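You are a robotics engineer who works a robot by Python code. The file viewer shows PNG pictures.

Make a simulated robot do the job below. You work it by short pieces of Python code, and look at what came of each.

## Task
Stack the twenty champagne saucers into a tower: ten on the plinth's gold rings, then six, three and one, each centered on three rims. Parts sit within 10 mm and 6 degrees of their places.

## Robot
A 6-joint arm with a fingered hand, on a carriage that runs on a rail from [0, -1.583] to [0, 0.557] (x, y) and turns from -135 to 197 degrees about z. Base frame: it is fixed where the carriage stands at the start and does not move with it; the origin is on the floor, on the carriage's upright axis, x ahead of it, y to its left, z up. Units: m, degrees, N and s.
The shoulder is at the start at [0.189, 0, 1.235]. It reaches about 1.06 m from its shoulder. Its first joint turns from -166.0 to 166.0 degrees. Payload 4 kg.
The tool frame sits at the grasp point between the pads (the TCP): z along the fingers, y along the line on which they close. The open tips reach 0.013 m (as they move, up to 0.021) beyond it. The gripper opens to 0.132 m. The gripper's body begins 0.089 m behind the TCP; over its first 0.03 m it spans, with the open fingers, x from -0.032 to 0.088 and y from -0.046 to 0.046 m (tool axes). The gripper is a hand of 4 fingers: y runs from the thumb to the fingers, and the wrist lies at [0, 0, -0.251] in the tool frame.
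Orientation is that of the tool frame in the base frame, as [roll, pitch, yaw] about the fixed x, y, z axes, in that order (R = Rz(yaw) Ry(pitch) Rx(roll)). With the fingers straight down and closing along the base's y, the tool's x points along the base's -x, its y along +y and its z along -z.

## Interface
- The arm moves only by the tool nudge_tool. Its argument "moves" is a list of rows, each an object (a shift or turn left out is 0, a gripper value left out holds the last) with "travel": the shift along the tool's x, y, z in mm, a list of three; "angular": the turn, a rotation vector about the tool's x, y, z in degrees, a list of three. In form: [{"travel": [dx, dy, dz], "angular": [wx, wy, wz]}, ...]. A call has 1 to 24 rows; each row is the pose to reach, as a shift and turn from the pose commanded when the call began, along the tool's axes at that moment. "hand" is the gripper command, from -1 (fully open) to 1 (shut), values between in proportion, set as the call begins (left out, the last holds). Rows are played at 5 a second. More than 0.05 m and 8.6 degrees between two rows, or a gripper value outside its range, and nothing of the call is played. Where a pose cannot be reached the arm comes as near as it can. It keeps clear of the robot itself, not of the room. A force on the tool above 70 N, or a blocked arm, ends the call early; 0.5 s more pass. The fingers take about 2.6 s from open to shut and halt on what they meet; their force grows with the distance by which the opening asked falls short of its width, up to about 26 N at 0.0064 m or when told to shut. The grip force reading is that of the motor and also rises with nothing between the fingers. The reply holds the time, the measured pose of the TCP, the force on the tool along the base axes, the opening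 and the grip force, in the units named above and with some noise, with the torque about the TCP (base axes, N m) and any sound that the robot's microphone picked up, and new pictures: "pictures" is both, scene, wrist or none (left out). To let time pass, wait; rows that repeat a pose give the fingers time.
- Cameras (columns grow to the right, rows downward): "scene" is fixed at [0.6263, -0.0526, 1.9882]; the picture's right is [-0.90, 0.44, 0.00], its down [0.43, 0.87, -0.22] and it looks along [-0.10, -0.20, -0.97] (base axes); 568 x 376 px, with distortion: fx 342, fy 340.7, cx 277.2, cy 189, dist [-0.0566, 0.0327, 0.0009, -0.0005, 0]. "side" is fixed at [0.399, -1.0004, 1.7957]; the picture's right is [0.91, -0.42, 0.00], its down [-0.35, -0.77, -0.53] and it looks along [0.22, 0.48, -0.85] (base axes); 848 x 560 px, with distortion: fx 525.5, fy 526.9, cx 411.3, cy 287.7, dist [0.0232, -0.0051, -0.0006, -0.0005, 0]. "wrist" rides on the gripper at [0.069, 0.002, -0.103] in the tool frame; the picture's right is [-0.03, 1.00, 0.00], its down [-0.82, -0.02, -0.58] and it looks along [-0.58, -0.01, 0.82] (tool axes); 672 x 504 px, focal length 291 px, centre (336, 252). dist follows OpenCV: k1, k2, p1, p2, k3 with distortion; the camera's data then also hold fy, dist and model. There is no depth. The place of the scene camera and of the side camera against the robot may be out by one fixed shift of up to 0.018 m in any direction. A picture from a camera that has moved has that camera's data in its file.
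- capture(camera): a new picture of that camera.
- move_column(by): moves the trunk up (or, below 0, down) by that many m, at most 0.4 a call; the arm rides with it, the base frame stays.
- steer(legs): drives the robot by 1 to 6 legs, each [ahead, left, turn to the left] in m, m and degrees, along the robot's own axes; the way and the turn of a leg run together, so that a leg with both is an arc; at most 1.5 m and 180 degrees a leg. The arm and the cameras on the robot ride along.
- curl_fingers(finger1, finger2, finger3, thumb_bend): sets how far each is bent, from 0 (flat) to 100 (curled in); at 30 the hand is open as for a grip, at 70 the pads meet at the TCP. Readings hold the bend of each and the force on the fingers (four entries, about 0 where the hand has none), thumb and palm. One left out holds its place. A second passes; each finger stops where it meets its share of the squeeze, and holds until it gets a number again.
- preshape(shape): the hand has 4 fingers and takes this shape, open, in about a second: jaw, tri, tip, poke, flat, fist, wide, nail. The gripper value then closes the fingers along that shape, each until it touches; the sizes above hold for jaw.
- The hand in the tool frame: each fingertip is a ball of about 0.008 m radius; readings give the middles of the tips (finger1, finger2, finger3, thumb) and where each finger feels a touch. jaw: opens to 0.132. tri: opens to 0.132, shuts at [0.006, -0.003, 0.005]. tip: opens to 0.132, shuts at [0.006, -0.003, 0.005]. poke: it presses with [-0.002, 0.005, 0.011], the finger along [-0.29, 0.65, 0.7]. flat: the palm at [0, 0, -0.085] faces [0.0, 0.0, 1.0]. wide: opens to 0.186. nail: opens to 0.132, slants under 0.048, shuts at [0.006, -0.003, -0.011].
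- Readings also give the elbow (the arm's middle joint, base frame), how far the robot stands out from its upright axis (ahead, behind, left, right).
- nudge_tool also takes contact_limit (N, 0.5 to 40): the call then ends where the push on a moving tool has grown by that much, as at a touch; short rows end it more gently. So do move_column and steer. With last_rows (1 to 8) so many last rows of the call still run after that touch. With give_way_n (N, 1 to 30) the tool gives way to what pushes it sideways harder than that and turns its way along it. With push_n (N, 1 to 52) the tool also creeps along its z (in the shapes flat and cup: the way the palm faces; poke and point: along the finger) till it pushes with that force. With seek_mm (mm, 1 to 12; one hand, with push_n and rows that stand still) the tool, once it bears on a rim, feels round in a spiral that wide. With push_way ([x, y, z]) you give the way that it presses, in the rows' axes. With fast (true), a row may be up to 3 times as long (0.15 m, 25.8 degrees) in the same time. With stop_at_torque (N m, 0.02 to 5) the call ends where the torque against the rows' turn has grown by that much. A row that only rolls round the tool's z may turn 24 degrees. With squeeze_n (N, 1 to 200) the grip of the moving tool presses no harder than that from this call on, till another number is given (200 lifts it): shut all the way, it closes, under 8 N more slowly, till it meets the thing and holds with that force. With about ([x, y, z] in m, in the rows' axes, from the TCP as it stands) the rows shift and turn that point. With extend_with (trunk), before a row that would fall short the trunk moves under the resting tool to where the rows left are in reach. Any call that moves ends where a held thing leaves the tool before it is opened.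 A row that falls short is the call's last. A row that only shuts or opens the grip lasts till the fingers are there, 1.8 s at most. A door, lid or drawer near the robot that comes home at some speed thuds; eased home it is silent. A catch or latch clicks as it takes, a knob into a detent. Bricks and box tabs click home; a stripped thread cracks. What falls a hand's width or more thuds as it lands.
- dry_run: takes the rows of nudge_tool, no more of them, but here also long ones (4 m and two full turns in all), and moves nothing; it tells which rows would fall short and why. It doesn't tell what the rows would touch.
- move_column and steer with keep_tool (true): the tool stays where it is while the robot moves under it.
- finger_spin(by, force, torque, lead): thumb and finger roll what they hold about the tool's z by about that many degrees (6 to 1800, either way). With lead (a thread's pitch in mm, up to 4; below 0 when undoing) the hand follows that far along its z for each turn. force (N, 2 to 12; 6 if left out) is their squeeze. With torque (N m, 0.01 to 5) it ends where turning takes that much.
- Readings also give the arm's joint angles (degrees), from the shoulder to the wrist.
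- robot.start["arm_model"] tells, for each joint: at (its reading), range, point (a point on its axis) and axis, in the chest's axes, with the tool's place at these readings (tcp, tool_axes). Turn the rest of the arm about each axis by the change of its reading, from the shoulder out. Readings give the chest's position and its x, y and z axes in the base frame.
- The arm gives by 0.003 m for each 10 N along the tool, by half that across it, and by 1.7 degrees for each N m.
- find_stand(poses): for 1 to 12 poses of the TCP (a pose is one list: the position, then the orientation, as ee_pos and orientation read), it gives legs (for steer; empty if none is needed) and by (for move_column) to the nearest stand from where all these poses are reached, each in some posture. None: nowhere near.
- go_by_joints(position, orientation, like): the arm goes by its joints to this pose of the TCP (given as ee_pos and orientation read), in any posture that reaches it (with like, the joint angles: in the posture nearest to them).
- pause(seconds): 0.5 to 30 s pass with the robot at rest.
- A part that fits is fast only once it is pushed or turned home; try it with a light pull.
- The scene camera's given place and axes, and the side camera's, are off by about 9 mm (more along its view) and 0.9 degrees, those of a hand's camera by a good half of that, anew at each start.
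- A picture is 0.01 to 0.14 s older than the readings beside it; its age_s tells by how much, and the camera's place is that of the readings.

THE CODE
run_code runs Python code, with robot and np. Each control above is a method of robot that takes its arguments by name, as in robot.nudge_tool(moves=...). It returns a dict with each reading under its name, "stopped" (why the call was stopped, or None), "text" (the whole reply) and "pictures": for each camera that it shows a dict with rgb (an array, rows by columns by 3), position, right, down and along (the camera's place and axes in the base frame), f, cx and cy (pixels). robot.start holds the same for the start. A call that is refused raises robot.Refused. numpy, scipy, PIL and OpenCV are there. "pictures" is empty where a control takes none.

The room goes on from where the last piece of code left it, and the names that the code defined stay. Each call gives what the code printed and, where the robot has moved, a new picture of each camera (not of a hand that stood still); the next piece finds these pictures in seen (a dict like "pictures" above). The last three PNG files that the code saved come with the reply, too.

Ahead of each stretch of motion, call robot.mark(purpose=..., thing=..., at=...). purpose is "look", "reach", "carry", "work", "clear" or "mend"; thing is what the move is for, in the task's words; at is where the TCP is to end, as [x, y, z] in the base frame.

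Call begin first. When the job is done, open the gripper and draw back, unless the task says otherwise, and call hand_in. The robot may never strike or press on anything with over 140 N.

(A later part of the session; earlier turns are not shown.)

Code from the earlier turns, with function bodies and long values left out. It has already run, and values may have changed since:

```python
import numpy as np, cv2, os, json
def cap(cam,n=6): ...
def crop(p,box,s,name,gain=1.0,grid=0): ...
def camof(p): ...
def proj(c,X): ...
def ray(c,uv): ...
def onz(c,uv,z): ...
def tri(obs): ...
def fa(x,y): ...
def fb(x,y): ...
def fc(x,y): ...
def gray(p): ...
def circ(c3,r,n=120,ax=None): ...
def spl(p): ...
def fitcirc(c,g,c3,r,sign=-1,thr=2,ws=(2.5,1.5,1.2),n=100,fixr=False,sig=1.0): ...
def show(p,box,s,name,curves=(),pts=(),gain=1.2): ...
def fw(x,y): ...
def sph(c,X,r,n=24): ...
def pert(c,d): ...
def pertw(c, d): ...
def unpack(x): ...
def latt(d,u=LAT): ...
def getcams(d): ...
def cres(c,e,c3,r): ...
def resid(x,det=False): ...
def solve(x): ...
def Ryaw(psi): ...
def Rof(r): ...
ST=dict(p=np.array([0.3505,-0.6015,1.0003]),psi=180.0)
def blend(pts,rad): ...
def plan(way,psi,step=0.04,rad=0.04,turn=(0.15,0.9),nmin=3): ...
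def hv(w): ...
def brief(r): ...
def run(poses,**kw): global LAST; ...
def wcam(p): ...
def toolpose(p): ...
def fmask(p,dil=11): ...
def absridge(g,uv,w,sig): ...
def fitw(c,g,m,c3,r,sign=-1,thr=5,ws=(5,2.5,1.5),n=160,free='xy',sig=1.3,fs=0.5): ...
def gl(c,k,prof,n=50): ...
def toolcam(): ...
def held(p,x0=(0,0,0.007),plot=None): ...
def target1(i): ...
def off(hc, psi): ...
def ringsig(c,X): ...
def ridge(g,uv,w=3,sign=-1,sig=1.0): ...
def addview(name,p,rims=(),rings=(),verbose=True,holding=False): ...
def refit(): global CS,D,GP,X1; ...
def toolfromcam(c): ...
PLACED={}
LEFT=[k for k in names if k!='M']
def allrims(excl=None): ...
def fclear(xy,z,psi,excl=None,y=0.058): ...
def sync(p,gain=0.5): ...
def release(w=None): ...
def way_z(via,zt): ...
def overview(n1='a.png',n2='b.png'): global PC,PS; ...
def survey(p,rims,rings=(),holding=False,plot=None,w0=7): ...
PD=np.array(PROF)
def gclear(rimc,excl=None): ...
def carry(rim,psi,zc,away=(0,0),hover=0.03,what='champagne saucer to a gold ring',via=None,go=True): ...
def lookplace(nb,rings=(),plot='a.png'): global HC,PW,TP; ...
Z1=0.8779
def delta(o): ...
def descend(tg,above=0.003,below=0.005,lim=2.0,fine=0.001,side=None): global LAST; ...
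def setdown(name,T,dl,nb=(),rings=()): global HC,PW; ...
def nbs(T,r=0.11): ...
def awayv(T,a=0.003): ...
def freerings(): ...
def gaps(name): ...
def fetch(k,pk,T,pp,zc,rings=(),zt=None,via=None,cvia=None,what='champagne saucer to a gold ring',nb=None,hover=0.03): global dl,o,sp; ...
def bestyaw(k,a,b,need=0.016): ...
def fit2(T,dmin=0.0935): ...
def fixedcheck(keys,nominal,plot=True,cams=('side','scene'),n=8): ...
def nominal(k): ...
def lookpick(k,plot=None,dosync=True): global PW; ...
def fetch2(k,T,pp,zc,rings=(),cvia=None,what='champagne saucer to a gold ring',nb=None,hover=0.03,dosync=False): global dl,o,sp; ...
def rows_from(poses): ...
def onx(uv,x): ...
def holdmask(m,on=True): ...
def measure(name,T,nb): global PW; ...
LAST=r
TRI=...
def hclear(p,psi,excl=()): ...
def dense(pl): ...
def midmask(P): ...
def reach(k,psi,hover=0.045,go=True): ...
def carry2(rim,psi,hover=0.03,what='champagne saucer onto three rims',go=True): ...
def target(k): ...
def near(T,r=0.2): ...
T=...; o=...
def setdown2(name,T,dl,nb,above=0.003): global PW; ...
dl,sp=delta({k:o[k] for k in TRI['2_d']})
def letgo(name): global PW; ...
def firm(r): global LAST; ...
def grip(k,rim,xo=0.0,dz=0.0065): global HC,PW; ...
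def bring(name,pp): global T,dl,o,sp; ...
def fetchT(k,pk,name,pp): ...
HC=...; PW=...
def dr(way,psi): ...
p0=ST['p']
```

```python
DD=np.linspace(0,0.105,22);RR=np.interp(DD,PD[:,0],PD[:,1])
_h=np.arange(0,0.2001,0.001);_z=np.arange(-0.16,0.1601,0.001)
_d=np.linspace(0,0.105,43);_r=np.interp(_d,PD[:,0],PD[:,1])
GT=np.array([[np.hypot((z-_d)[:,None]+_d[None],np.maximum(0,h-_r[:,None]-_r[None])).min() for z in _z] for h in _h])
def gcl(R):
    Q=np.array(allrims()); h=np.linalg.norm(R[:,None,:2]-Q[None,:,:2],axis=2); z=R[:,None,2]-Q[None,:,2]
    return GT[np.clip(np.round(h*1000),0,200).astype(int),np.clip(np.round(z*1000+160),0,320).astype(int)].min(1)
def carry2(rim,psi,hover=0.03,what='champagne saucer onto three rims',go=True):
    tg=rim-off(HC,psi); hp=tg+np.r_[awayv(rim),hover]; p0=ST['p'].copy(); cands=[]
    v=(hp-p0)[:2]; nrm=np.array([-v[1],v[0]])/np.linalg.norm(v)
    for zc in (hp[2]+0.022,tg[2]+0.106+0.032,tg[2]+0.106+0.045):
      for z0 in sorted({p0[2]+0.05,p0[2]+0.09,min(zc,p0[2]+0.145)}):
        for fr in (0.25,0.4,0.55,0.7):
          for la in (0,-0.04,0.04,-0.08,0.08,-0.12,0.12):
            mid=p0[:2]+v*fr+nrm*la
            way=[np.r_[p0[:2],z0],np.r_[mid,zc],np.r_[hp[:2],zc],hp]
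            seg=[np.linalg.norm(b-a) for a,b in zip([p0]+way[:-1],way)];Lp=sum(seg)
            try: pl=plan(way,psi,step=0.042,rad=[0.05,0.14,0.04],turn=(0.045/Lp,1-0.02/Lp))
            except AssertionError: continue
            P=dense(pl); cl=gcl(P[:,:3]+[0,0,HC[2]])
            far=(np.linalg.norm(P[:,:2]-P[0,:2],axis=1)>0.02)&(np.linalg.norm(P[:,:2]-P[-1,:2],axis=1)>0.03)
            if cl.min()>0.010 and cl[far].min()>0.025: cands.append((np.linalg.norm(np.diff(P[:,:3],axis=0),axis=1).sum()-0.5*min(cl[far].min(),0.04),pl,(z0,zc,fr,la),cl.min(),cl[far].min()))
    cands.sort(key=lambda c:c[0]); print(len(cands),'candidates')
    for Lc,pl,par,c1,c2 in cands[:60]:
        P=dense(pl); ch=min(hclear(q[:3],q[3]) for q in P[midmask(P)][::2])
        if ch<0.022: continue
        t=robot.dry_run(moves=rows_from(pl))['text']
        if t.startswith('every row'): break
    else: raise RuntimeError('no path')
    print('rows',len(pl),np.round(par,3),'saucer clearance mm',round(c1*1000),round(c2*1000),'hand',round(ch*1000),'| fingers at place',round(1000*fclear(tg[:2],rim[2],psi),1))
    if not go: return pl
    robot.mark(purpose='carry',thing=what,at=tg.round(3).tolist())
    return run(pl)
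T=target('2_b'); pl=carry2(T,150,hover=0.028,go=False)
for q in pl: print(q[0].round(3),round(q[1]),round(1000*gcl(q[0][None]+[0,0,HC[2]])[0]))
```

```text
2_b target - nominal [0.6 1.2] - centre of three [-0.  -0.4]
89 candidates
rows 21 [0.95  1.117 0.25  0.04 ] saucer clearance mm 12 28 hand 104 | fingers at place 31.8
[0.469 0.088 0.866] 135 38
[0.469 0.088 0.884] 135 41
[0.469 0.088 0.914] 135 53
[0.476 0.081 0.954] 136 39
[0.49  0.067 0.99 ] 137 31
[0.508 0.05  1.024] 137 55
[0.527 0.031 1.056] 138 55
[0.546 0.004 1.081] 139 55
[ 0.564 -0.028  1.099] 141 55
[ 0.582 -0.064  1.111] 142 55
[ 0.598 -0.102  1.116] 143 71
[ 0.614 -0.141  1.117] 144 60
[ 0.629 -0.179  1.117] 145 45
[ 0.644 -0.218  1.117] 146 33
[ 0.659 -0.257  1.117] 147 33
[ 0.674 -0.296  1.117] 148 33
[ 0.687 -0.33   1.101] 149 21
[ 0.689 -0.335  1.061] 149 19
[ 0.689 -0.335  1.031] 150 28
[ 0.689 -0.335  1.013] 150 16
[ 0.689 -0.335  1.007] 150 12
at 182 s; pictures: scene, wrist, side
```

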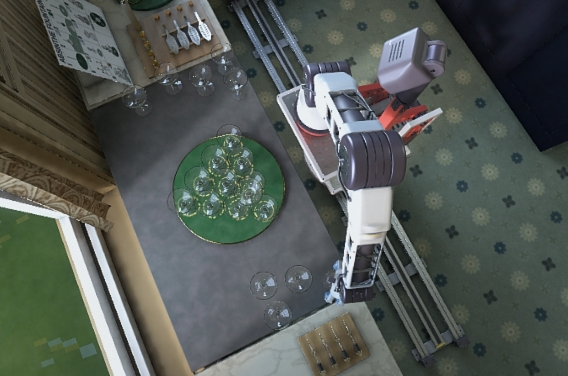

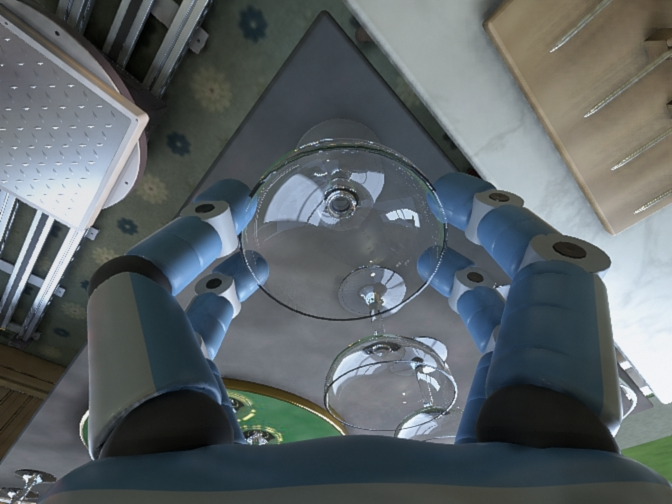

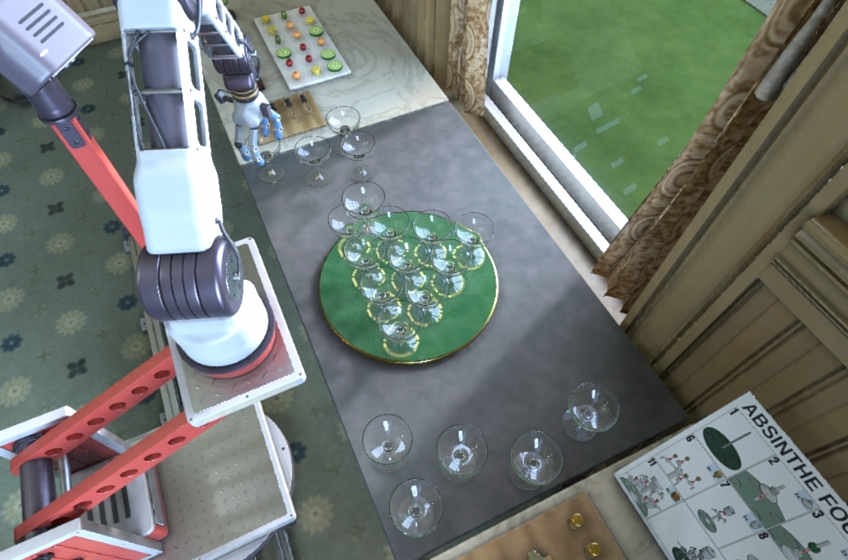

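```python
import inspect
def okrows(pl):
    if not robot.dry_run(moves=rows_from(pl))['text'].startswith('every row'): return False
    return robot.dry_run(moves=rows_from([(q[0]+[0,0,0.012],q[1]) for q in pl]))['text'].startswith('every row')
def carry2(rim,psi,hover=0.03,what='champagne saucer onto three rims',go=True):
    tg=rim-off(HC,psi); hp=tg+np.r_[awayv(rim),hover]; p0=ST['p'].copy(); cands=[]
    v=(hp-p0)[:2]; nrm=np.array([-v[1],v[0]])/np.linalg.norm(v)
    for zc in (hp[2]+0.022,tg[2]+0.106+0.032,tg[2]+0.106+0.045):
      for z0 in sorted({p0[2]+0.05,p0[2]+0.09,min(zc,p0[2]+0.145)}):
        for fr in (0.25,0.4,0.55,0.7,0.85):
          for la in (0,-0.04,0.04,-0.08,0.08,-0.12,0.12):
            mid=p0[:2]+v*fr+nrm*la
            way=[np.r_[p0[:2],z0],np.r_[mid,zc],np.r_[hp[:2],zc],hp]
            seg=[np.linalg.norm(b-a) for a,b in zip([p0]+way[:-1],way)];Lp=sum(seg)
            try: pl=plan(way,psi,step=0.042,rad=[0.05,0.14,0.04],turn=(0.045/Lp,1-0.02/Lp))
            except AssertionError: continue
            P=dense(pl); cl=gcl(P[:,:3]+[0,0,HC[2]])
            far=(np.linalg.norm(P[:,:2]-P[0,:2],axis=1)>0.02)&(np.linalg.norm(P[:,:2]-P[-1,:2],axis=1)>0.03)
            if cl.min()>0.010 and cl[far].min()>0.025: cands.append((np.linalg.norm(np.diff(P[:,:3],axis=0),axis=1).sum()-1.0*min(cl[far].min(),0.04),pl,(z0,zc,fr,la),cl.min(),cl[far].min()))
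    cands.sort(key=lambda c:c[0]); print(len(cands),'candidates')
    for Lc,pl,par,c1,c2 in cands[:60]:
        P=dense(pl); ch=min(hclear(q[:3],q[3]) for q in P[midmask(P)][::2])
        if ch>0.022 and okrows(pl): break
    else: raise RuntimeError('no path')
    print('rows',len(pl),np.round(par,3),'saucer clearance mm',round(c1*1000),round(c2*1000),'hand',round(ch*1000),'| fingers at place',round(1000*fclear(tg[:2],rim[2],psi),1))
    if not go: return pl
    robot.mark(purpose='carry',thing=what,at=tg.round(3).tolist())
    r=run(pl); assert r['stopped'] is None and np.linalg.norm(np.array(r['ee_pos'])-ST['p'])<0.008, r['text']
    return r
print(bring('2_b',150))
```

```text
2_b target - nominal [0.6 1.2] - centre of three [-0.  -0.4]
96 candidates
rows 21 [0.95  1.117 0.25  0.04 ] saucer clearance mm 12 28 hand 104 | fingers at place 31.8
t 186.4 stop None pos [0.6879, -0.3388, 1.0058] err mm [-1.  -3.8 -1.3] rot [ 0.12 -0.19  0.  ] F [1.2, 0.7, -1.7] w 0.0728 7.3 ff [6.6, 6.3, 6.1, 0.0, 6.0, 0.0]
sync d mm [-1.4 -1.  -3. ] dpsi 0.1 tilt [0.22 0.27]
held rim (x,-y,up) mm [-0.7  0.7  5.4] 164 0.35 | with tilt [-0.7  0.6  5.2] [0.2 0.4]
  2_d seen-map mm [-2.   0.6] 82 0.46
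  1_1 seen-map mm [-1.2 -0.2] 110 0.42
  1_2 not fitted
  1_5 seen-map mm [-0.9  0.6] 118 0.35
delta mm [-2.   0.6] spread 0.0
True
at 186 s; pictures: scene, wrist, side, a.png
```

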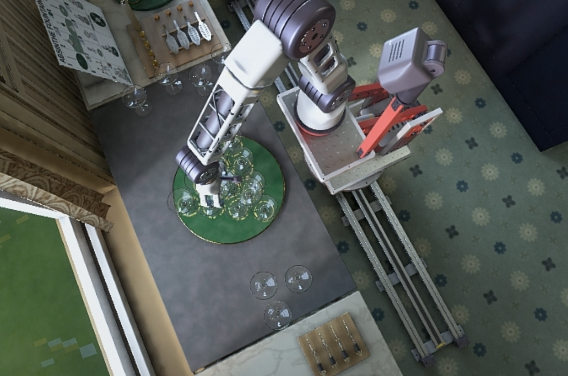

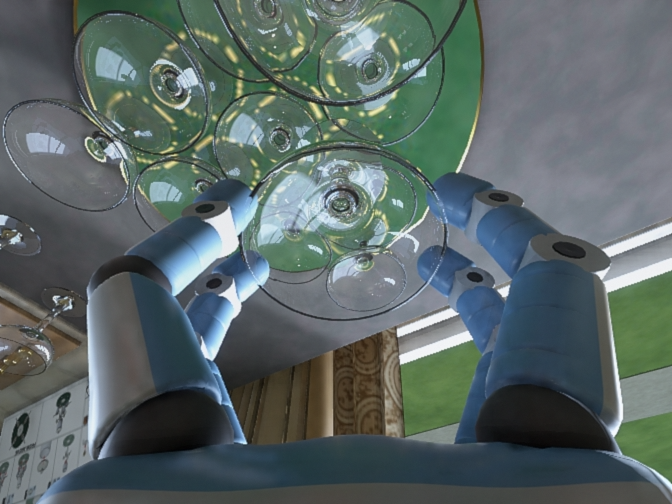

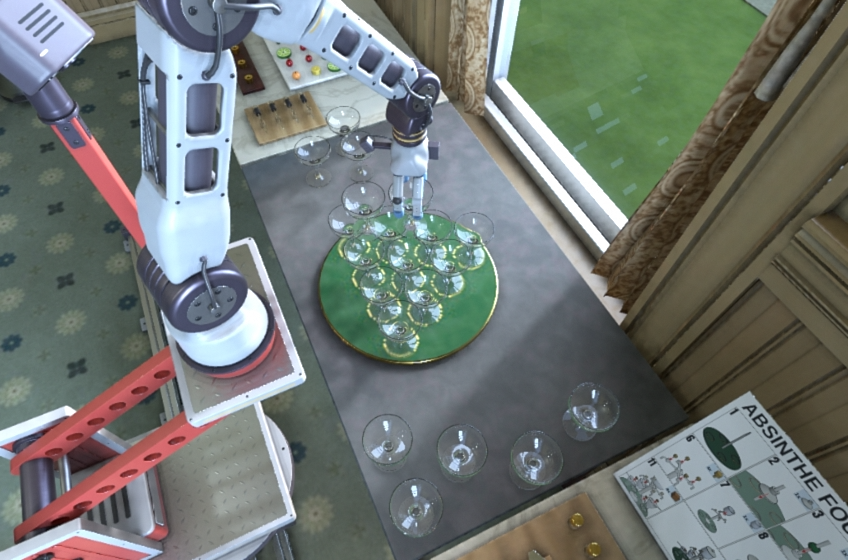

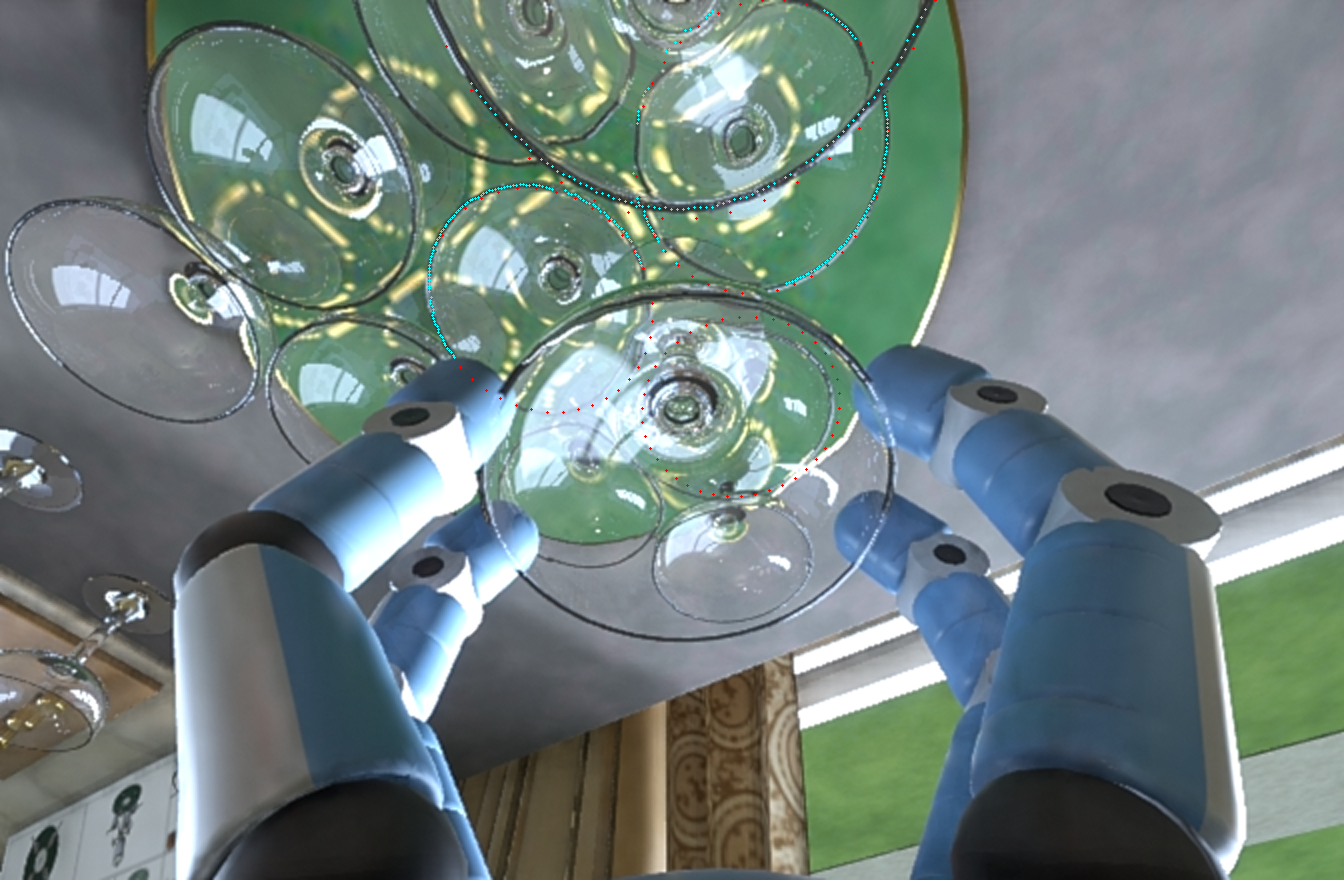

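```python
dl,sp=delta(o)
ok=setdown2('2_b',T,dl,nbs(T)+list(TRI['2_b']))
if ok and letgo('2_b'):
    print(fetchT('B',bestyaw('B',150,60),'2_e',60))
```

```text
delta mm [-1.3  0.3] spread 0.7
t 189.4 stop stopped in row 13: the pos [0.6837, -0.334, 0.9786] err mm [-1.1 -0.9  0. ] rot [ 0.12 -0.19 -0.05] F [-0.4, 0.8, 0.2] w 0.0728 7.5 ff [6.8, 6.7, 6.5, 0.0, 6.3, 0.0]
z vs expected mm -0.5
sync d mm [-0.9  0.4 -1. ] dpsi 0.04 tilt [0.14 0.19]
held rim (x,-y,up) mm [-0.8  0.8  5.4] 180 0.42 | with tilt [-1.   0.9  5.1] [-0.2  0.3]
  2_d seen-map mm [-0.6  0.7] 42 0.5
  1_1 seen-map mm [-0.9 -1.5] 90 0.46
  1_2 not fitted
  1_5 seen-map mm [-0.5 -0.2] 76 0.41
delta mm [-0.7 -0.6] spread 1.2
rim - target mm [-1.4  1.1 -1.5] - nominal [-0.8  2.4] - centre of three [-1.4  0.8]
centre distances mm {'2_d': 92.1}
t 191.0 stop None pos [0.6838, -0.3341, 0.9786] err mm [-0.6 -1.1  0.4] rot [ 0.12 -0.19 -0.06] F [1.0, -0.1, 0.1] w 0.0966 0.1 ff [0.0, 0.0, 0.0, 0.0, 0.0, 0.0]
held rim (x,-y,up) mm [-0.7  0.3  5.3] 210 0.4 | with tilt [-0.7  0.3  5.1] [0.3 0.4]
moved on release mm [ 0.  -0.4 -0.1]
pick yaw B 125 16.1
rows 14 fr 0.5 hand clearance on the way mm 33 finger clearance at grip 16.1 hand at grip 16
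t 194.3 stop None pos [0.5809, 0.0205, 0.9115] err mm [ 3.2 -0.6  0.4] rot [-0.22 -0.03 -0.4 ] F [-1.0, 0.8, 0.2] w 0.0966 0.0 ff [0.0, 0.1, 0.1, 0.0, 0.0, 0.0]
sync d mm [ 3.3  0.7 -0.5] dpsi -0.24 tilt [ 0.1  -0.26]
B seen - map mm [ 0.9 -0.8 -1.3] 181 0.36
t 195.6 stop None pos [0.5777, 0.0193, 0.8605] err mm [ 0.2 -0.8  2. ] rot [-0.22 -0.03 -0.28] F [-0.1, -0.3, 0.0] w 0.0966 0.0 ff [0.0, 0.0, 0.0, 0.0, 0.0, 0.0]
t 197.7 stop None pos [0.5778, 0.0193, 0.8601] err mm [ 0.3 -0.8  1.6] rot [-0.22 -0.03 -0.28] F [1.1, -0.2, 0.1] w 0.0733 8.4 ff [5.4, 6.0, 5.1, 0.0, 5.7, 0.0]
held rim (x,-y,up) mm [-0.9  0.   5.8] 166 0.37 | with tilt [-1.1  0.   5.7] [-0.1  0. ]
grip ok True
2_e target - nominal [-1.4 -0.2] - centre of three [0.3 0.3]
93 candidates
rows 19 [0.908 1.117 0.4   0.   ] saucer clearance mm 12 26 hand 51 | fingers at place 6.9
t 202.0 stop None pos [0.6033, -0.3877, 1.0101] err mm [-0.6 -4.   3.4] rot [ 0.31 -0.06 -0.2 ] F [0.9, 1.1, -1.1] w 0.0718 8.2 ff [6.6, 7.1, 5.8, 0.0, 6.9, 0.1]
sync d mm [-0.5 -3.8  2.4] dpsi -0.19 tilt [0.14 0.12]
held rim (x,-y,up) mm [-0.6 -0.2  6.3] 201 0.44 | with tilt [-0.5 -0.2  6.3] [-0.1 -0.1]
  2_d seen-map mm [-0.2 -0.2] 99 0.5
  2_b seen-map mm [-0.6  0. ] 96 0.48
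  1_4 seen-map mm [-0.2 -1.4] 101 0.45
  1_5 seen-map mm [-0.6 -0.6] 96 0.49
  1_7 not fitted
delta mm [-0.4 -0.1] spread 0.2
True
at 202 s; pictures: scene, wrist, side, a.png
```

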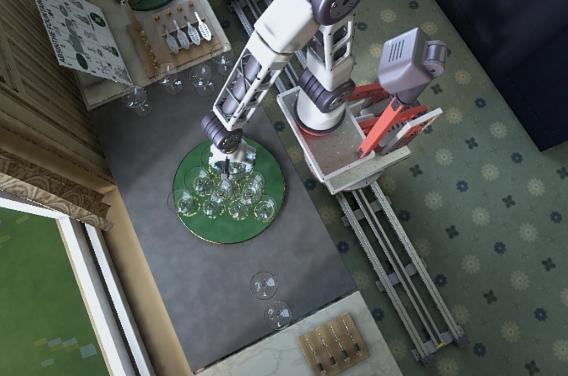

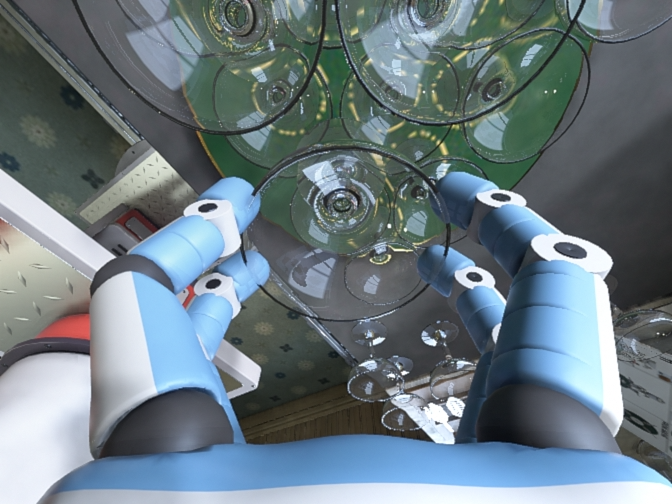

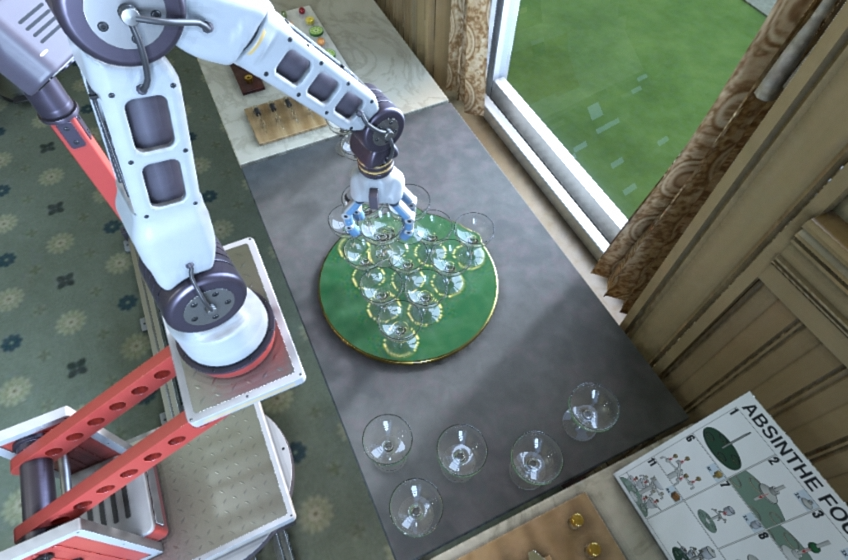

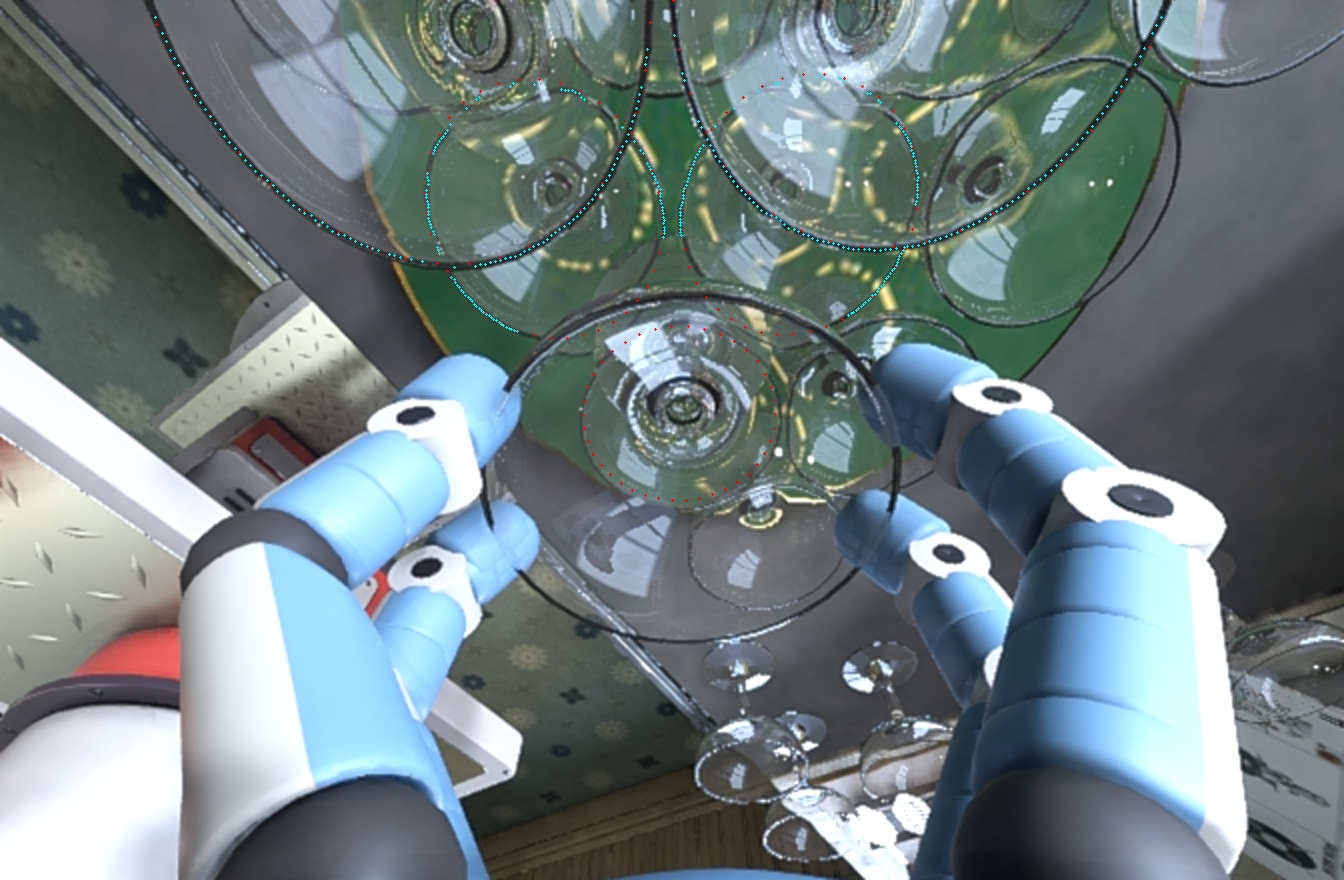

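```python
ST['p']=ST['p']+np.array([0.0001,0.0012,-0.0005])
def lookplace(nb,rings=(),plot='a.png'):
    global PW,HC,TP
    PW=cap('wrist',3); TP,tR=sync(PW,0.3); HC,ht=held(PW,x0=HC)
    return survey(PW,{k:PLACED[k] for k in nb},rings,holding=True,plot=plot)
ok=setdown2('2_e',T,dl,nbs(T)+list(TRI['2_e']))
if ok and letgo('2_e'):
    print(fetchT('D',bestyaw('D',60,120),'2_c',120))
```

```text
t 205.0 stop stopped in row 13: the pos [0.6043, -0.3829, 0.9763] err mm [-0.2 -1.5  0. ] rot [ 0.31 -0.06 -0.11] F [0.2, 0.3, 0.1] w 0.0717 7.7 ff [6.8, 7.2, 5.9, 0.0, 7.1, 0.1]
z vs expected mm -1.9
sync d mm [-1.1  0.5  0.5] dpsi -0.02 tilt [0.06 0.15]
held rim (x,-y,up) mm [-0.4 -0.2  6.6] 200 0.37 | with tilt [-0.4 -0.2  6.7] [-0.1 -0.1]
  2_d seen-map mm [-1.2  1. ] 79 0.46
  2_b seen-map mm [-1.7  1.6] 78 0.45
  1_4 seen-map mm [-1.6 -1. ] 63 0.44
  1_5 seen-map mm [-1.8  0.2] 74 0.49
  1_7 not fitted
delta mm [-1.6  0.5] spread 1.5
rim - target mm [ 0.1  0.  -1.1] - nominal [-1.3 -0.1] - centre of three [0.4 0.3]
centre distances mm {'2_d': 94.3, '2_b': 93.9}
t 206.7 stop None pos [0.6032, -0.3831, 0.977] err mm [-0.9 -1.9  0.5] rot [ 0.31 -0.06 -0.1 ] F [0.5, -0.6, 0.9] w 0.0995 0.0 ff [0.0, 0.1, 0.1, 0.1, 0.0, 0.1]
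held rim (x,-y,up) mm [ 0.5 -0.5  6.7] 224 0.38 | with tilt [ 0.5 -0.6  6.7] [0.1 0.1]
moved on release mm [ 1.1 -0.3  0.4]
pick yaw D 90 41.3
rows 14 fr 0.4 hand clearance on the way mm 31 finger clearance at grip 41.3 hand at grip 47
t 209.8 stop None pos [0.6893, -0.0107, 0.912] err mm [ 1.2 -1.   0.9] rot [-0.   0.   0.1] F [-0.3, -0.5, -0.2] w 0.0999 0.1 ff [0.0, 0.0, 0.1, 0.1, 0.1, 0.0]
sync d mm [1.4 0.6 1.5] dpsi 0.11 tilt [ 0.09 -0.01]
D seen - map mm [ 0.5 -0.  -0.7] 184 0.27
t 211.0 stop None pos [0.6875, -0.011, 0.8582] err mm [-0.6 -1.  -0.1] rot [-0.    0.   -0.06] F [0.5, -0.5, -0.1] w 0.0999 0.1 ff [0.0, 0.0, 0.1, 0.1, 0.0, 0.0]
t 213.5 stop None pos [0.6876, -0.0109, 0.8583] err mm [-0.5 -0.9 -0. ] rot [ 0.1   0.   -0.06] F [-0.2, -0.7, 0.4] w 0.0716 7.6 ff [6.6, 7.3, 7.2, 0.0, 6.2, 0.0]
held rim (x,-y,up) mm [-0.4 -1.6  7.1] 176 0.37 | with tilt [-0.4 -1.5  7.2] [-0.2 -0.2]
grip ok True
2_c target - nominal [ 0.4 -1.2] - centre of three [0.2 0.3]
101 candidates
rows 19 [0.908 1.115 0.4   0.   ] saucer clearance mm 11 27 hand 88 | fingers at place 7.2
t 217.6 stop None pos [0.6848, -0.4348, 1.007] err mm [-1.4 -3.   1.6] rot [ 0.21  0.24 -0.2 ] F [-0.1, 0.1, -1.6] w 0.0712 8.3 ff [7.1, 6.4, 7.2, 0.0, 6.3, 0.1]
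sync d mm [-2.  -1.6 -0.4] dpsi -0.08 tilt [-0.24  0.33]
held rim (x,-y,up) mm [-0.4 -1.4  7.2] 168 0.34 | with tilt [-0.4 -1.4  7.2] [-0.1  0. ]
  2_b seen-map mm [-3.   0.7] 80 0.46
  2_e seen-map mm [-2.3 -0.3] 98 0.47
  1_5 seen-map mm [-2.1  0.5] 70 0.49
  1_6 seen-map mm [-3.1 -0.2] 72 0.26
  1_8 seen-map mm [-2.   0.8] 67 0.36
delta mm [-2.6  0.1] spread 0.5
True
at 218 s; pictures: scene, wrist, side, a.png
```

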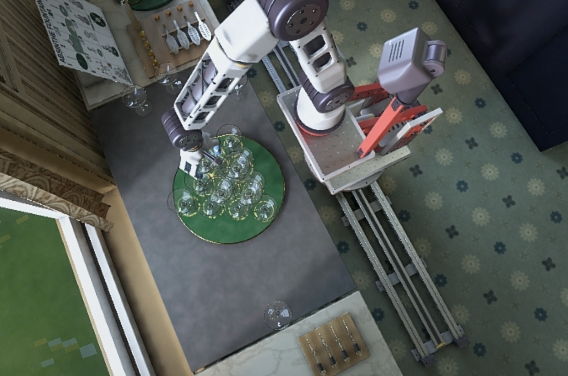

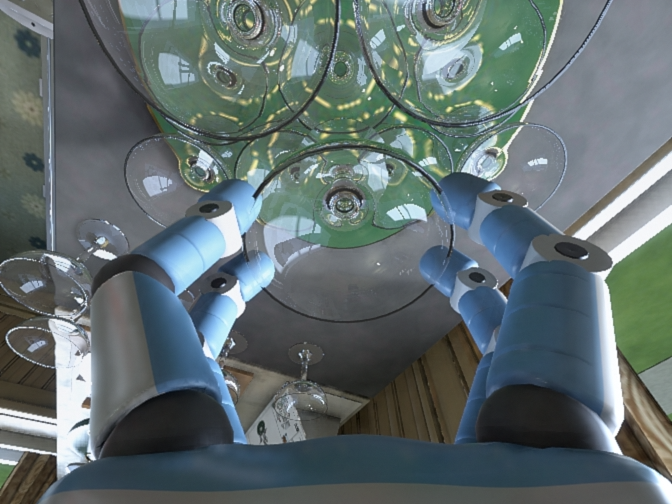

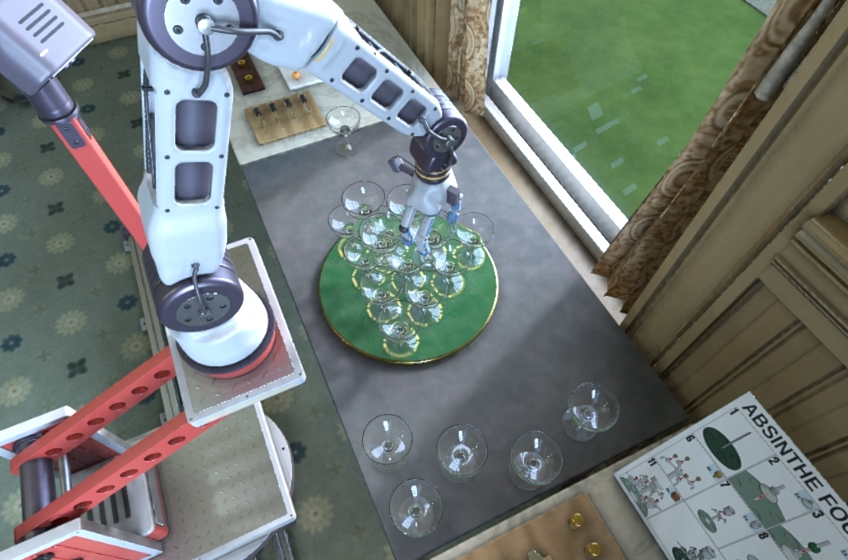

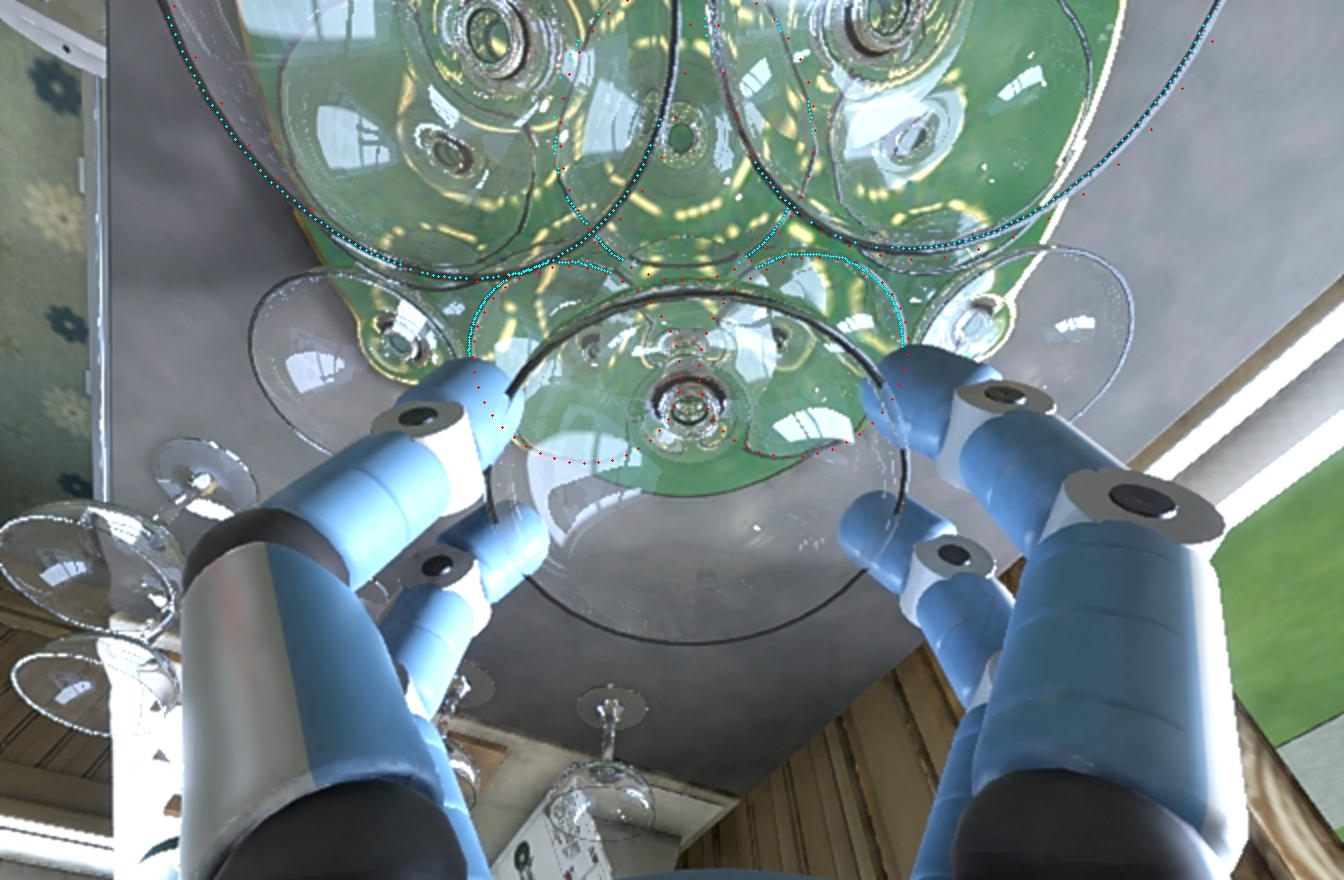

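```python
def shr(dl): return 0.55*dl+0.45*np.array([-0.001,0])
ok=setdown2('2_c',T,shr(dl),nbs(T)+list(TRI['2_c']))
if ok and letgo('2_c'):
    print(fetchT('C',bestyaw('C',120,180),'2_a',180))
```

```text
t 221.1 stop stopped in row 15: the pos [0.6835, -0.4286, 0.9758] err mm [0.5 0.5 0. ] rot [ 0.21  0.24 -0.18] F [-0.6, 0.1, -1.0] w 0.0711 7.8 ff [7.2, 6.7, 7.2, 0.0, 6.4, 0.1]
z vs expected mm -1.5
sync d mm [-1.2  0.4 -0.8] dpsi -0.01 tilt [-0.17  0.19]
held rim (x,-y,up) mm [-0.3 -1.5  7.5] 169 0.39 | with tilt [-0.3 -1.4  7.4] [-0.2  0.1]
  2_b seen-map mm [-2.  -0.3] 93 0.5
  2_e seen-map mm [-2.3 -0.5] 73 0.37
  1_5 seen-map mm [-0.7 -1.4] 58 0.45
  1_6 not fitted
  1_8 not fitted
delta mm [-1.8 -0.7] spread 1.1
rim - target mm [-1.4  1.2 -2.1] - nominal [-0.9  0.1] - centre of three [-1.2  1.5]
centre distances mm {'2_b': 94.6, '2_e': 91.8}
t 222.7 stop None pos [0.6834, -0.4287, 0.9759] err mm [0.9 0.2 0.4] rot [ 0.21  0.24 -0.17] F [-0.6, 0.2, -0.2] w 0.1003 0.1 ff [0.0, 0.1, 0.1, 0.0, 0.1, 0.0]
held rim (x,-y,up) mm [-0.1 -1.9  7.2] 218 0.3 | with tilt [-0.2 -2.   7.1] [0.1 0.1]
moved on release mm [ 0.2 -0.5 -0. ]
pick yaw C 150 235.2
rows 17 fr 0.4 hand clearance on the way mm 28 finger clearance at grip 235.2 hand at grip 229
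t 226.6 stop None pos [0.6889, 0.0954, 0.9122] err mm [1.3 1.2 1.1] rot [ 0.07 -0.27 -0.3 ] F [0.1, 0.0, 0.9] w 0.1005 0.0 ff [0.1, 0.0, 0.0, 0.0, 0.0, 0.0]
sync d mm [0.1 1.9 2.1] dpsi -0.22 tilt [0.27 0.02]
C seen - map mm [ 1.2 -0.3  0.2] 180 0.47
t 227.8 stop None pos [0.6896, 0.0922, 0.8611] err mm [ 0.9 -1.   2.1] rot [ 0.07 -0.27 -0.19] F [0.4, -0.7, -0.1] w 0.1005 0.1 ff [0.0, 0.1, 0.0, 0.1, 0.1, 0.0]
t 229.8 stop None pos [0.6897, 0.0922, 0.861] err mm [ 1. -1.  2.] rot [ 0.07 -0.27 -0.19] F [0.3, 0.9, -0.2] w 0.0732 8.0 ff [6.1, 6.7, 6.5, 0.0, 6.1, 0.1]
held rim (x,-y,up) mm [-0.1  1.8  5.1] 166 0.48 | with tilt [0.1 1.3 5.2] [1.  0.1]
grip ok True
2_a target - nominal [ 2.5 -0.2] - centre of three [-0.3  0.2]
197 candidates
rows 17 [0.909 1.029 0.85  0.04 ] saucer clearance mm 14 28 hand 27 | fingers at place 8.6
t 233.7 stop None pos [0.7724, -0.3836, 1.0092] err mm [ 1.6 -3.6  1.8] rot [-0.1  0.3 -0.1] F [-0.2, -1.0, -1.7] w 0.0728 7.9 ff [6.4, 6.6, 6.7, 0.1, 6.2, 0.0]
sync d mm [ 0.3 -1.9  1.5] dpsi -0.02 tilt [-0.26  0.12]
held rim (x,-y,up) mm [-0.2  0.1  4.2] 133 0.46 | with tilt [-0.   0.1  4.6] [-0.4 -0.5]
  2_b seen-map mm [-1.5  1. ] 105 0.4
  2_c seen-map mm [-1.5  1. ] 117 0.37
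  1_2 seen-map mm [-0.9  0.8] 116 0.47
  1_3 not fitted
  1_6 seen-map mm [-0.6  0.7] 105 0.42
delta mm [-1.5  1. ] spread 0.0
True
at 234 s; pictures: scene, wrist, side, a.png
```

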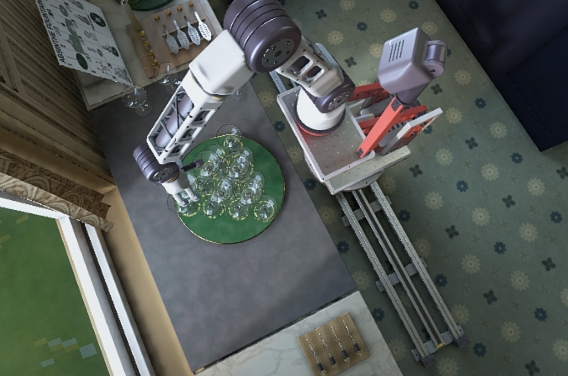

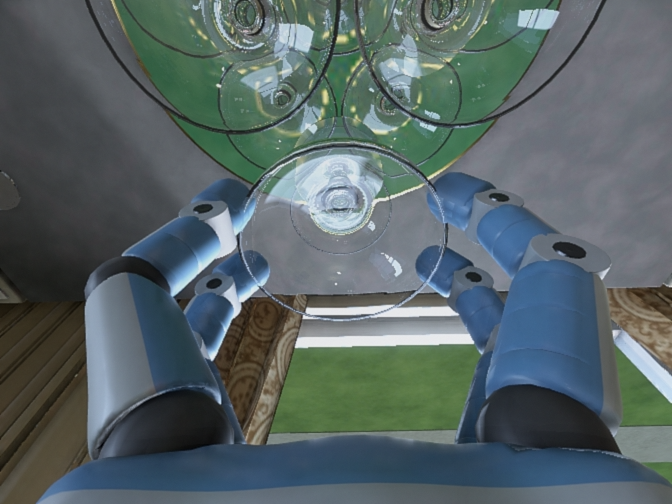

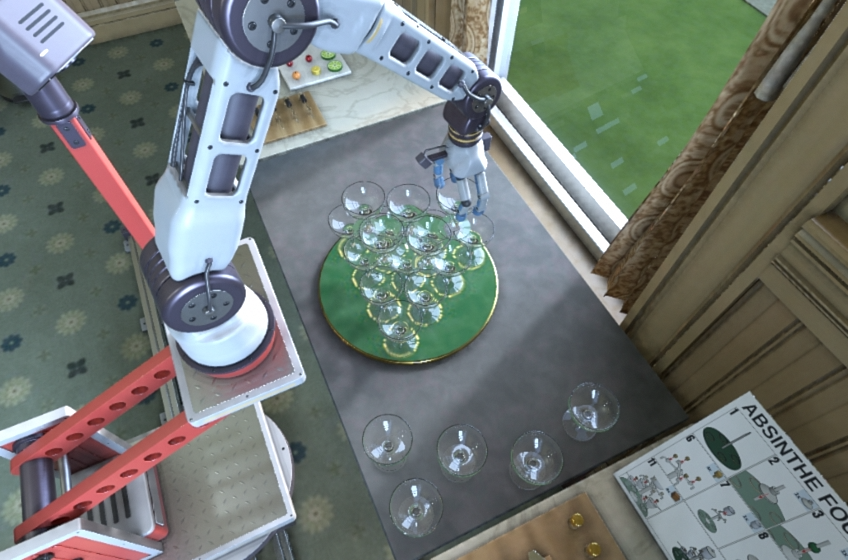

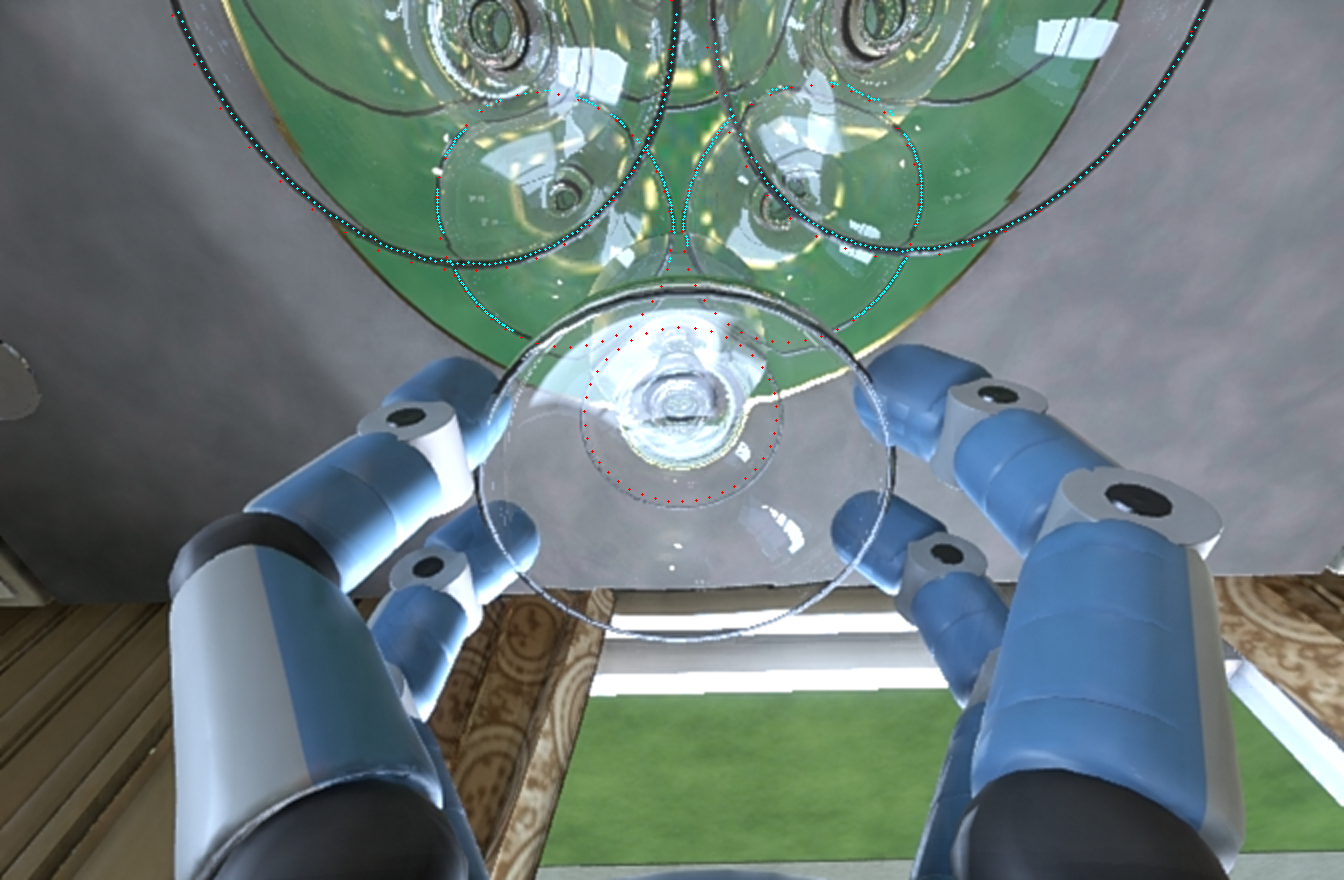

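```python
ft=np.array(LAST['fingertips']); print('tips mean y',-ft[:,1].mean()*1000)
HC=np.array([-0.0001,0.5*(-ft[:,1].mean())+0.0005,0.0050])
HGL=0.1056
for k in PLACED:
    if k[0]=='2': PLACED[k][2]=Z1+HGL
T[2]=Z1+HGL
ok=setdown2('2_a',T,shr(dl)+[0.0005,0],nbs(T)+list(TRI['2_a']))
if ok and letgo('2_a'):
    print(fetchT('P',bestyaw('P',180,60),'2_f',60))
```

```text
tips mean y 0.42500000000000177
t 236.8 stop stopped in row 13: the pos [0.768, -0.3828, 0.9782] err mm [ 1.  -2.4  0. ] rot [ 0.    0.2  -0.09] F [-0.3, -0.5, 1.4] w 0.0728 8.1 ff [6.3, 6.5, 6.7, 0.0, 6.1, 0.0]
z vs expected mm -0.3
sync d mm [-0.7 -2.  -1.3] dpsi 0.04 tilt [-0.25  0.02]
held rim (x,-y,up) mm [0.7 0.6 7.4] 138 0.42 | with tilt [0.8 0.6 7.5] [ 0.2 -0.2]
  2_b not fitted
  2_c seen-map mm [-2.2 -1. ] 116 0.39
  1_2 seen-map mm [-1.2 -1.7] 80 0.51
  1_3 not fitted
  1_6 seen-map mm [-1.3 -1.5] 60 0.42
delta mm [-1.7 -1.3] spread 0.5
rim - target mm [-0.6 -0.   0.8] - nominal [ 1.9 -0.2] - centre of three [-1.   0.2]
centre distances mm {'2_b': 95.5, '2_c': 93.7}
t 242.0 stop None pos [0.768, -0.3828, 0.9781] err mm [ 1.2 -1.6  0.4] rot [-0.1   0.3  -0.11] F [0.5, 0.3, 0.5] w 0.0959 0.1 ff [0.1, 0.0, 0.0, 0.1, 0.0, 0.0]
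held rim (x,-y,up) mm [1.  0.7 7.1] 177 0.35 | with tilt [1.1 0.6 7.2] [ 0.4 -0.3]
moved on release mm [ 1.1 -0.   2.1]
pick yaw P 120 27.5
rows 16 fr 0.3 hand clearance on the way mm 37 finger clearance at grip 27.5 hand at grip 23
t 245.7 stop None pos [0.8307, -0.8296, 0.9103] err mm [ 2.5  1.1 -0.8] rot [ 0.15 -0.26  0.2 ] F [0.1, 0.3, 0.2] w 0.0959 0.0 ff [0.0, 0.1, 0.0, 0.0, 0.1, 0.0]
sync d mm [ 2.4  1.3 -2.1] dpsi 0.33 tilt [0.15 0.26]
P seen - map mm [ 2.3 -0.8 -2.4] 177 0.32
t 246.9 stop None pos [0.8292, -0.8327, 0.8588] err mm [-0.5 -0.7  0.9] rot [ 0.15 -0.26  0.14] F [0.8, -0.4, -0.1] w 0.0959 0.1 ff [0.1, 0.0, 0.0, 0.1, 0.0, 0.0]
t 248.8 stop None pos [0.8293, -0.8326, 0.859] err mm [-0.4 -0.6  1.1] rot [ 0.15 -0.26  0.14] F [0.0, -0.6, 0.6] w 0.073 8.2 ff [4.8, 5.2, 5.3, 0.0, 4.4, 0.0]
held rim (x,-y,up) mm [ 0.4 -0.7  7. ] 180 0.43 | with tilt [ 0.3 -0.9  6.7] [0.6 0.3]
grip ok True
2_f target - nominal [-1.4 -2.7] - centre of three [0.4 1. ]
263 candidates
rows 16 [0.908 1.026 0.85  0.   ] saucer clearance mm 14 33 hand 41 | fingers at place 9.2
t 252.6 stop None pos [0.6032, -0.482, 1.0052] err mm [ 0.6 -3.1  0.7] rot [ 0.22 -0.01  0.1 ] F [-0.3, 0.0, -1.5] w 0.0723 7.9 ff [6.3, 6.8, 6.5, 0.0, 6.5, 0.0]
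sync d mm [ 0.9 -3.5 -1.6] dpsi 0.11 tilt [0.08 0.22]
held rim (x,-y,up) mm [ 1.  -0.7  7.5] 188 0.47 | with tilt [ 0.9 -0.7  7.3] [0.2 0.3]
  2_e seen-map mm [-1.5 -2.2] 100 0.41
  2_c seen-map mm [-1.1 -0.9] 107 0.49
  1_7 seen-map mm [-1.9 -1.6] 102 0.5
  1_8 seen-map mm [-1.1 -0.1] 94 0.48
  1_9 not fitted
delta mm [-1.3 -1.5] spread 0.7
True
at 253 s; pictures: scene, wrist, side, a.png
```

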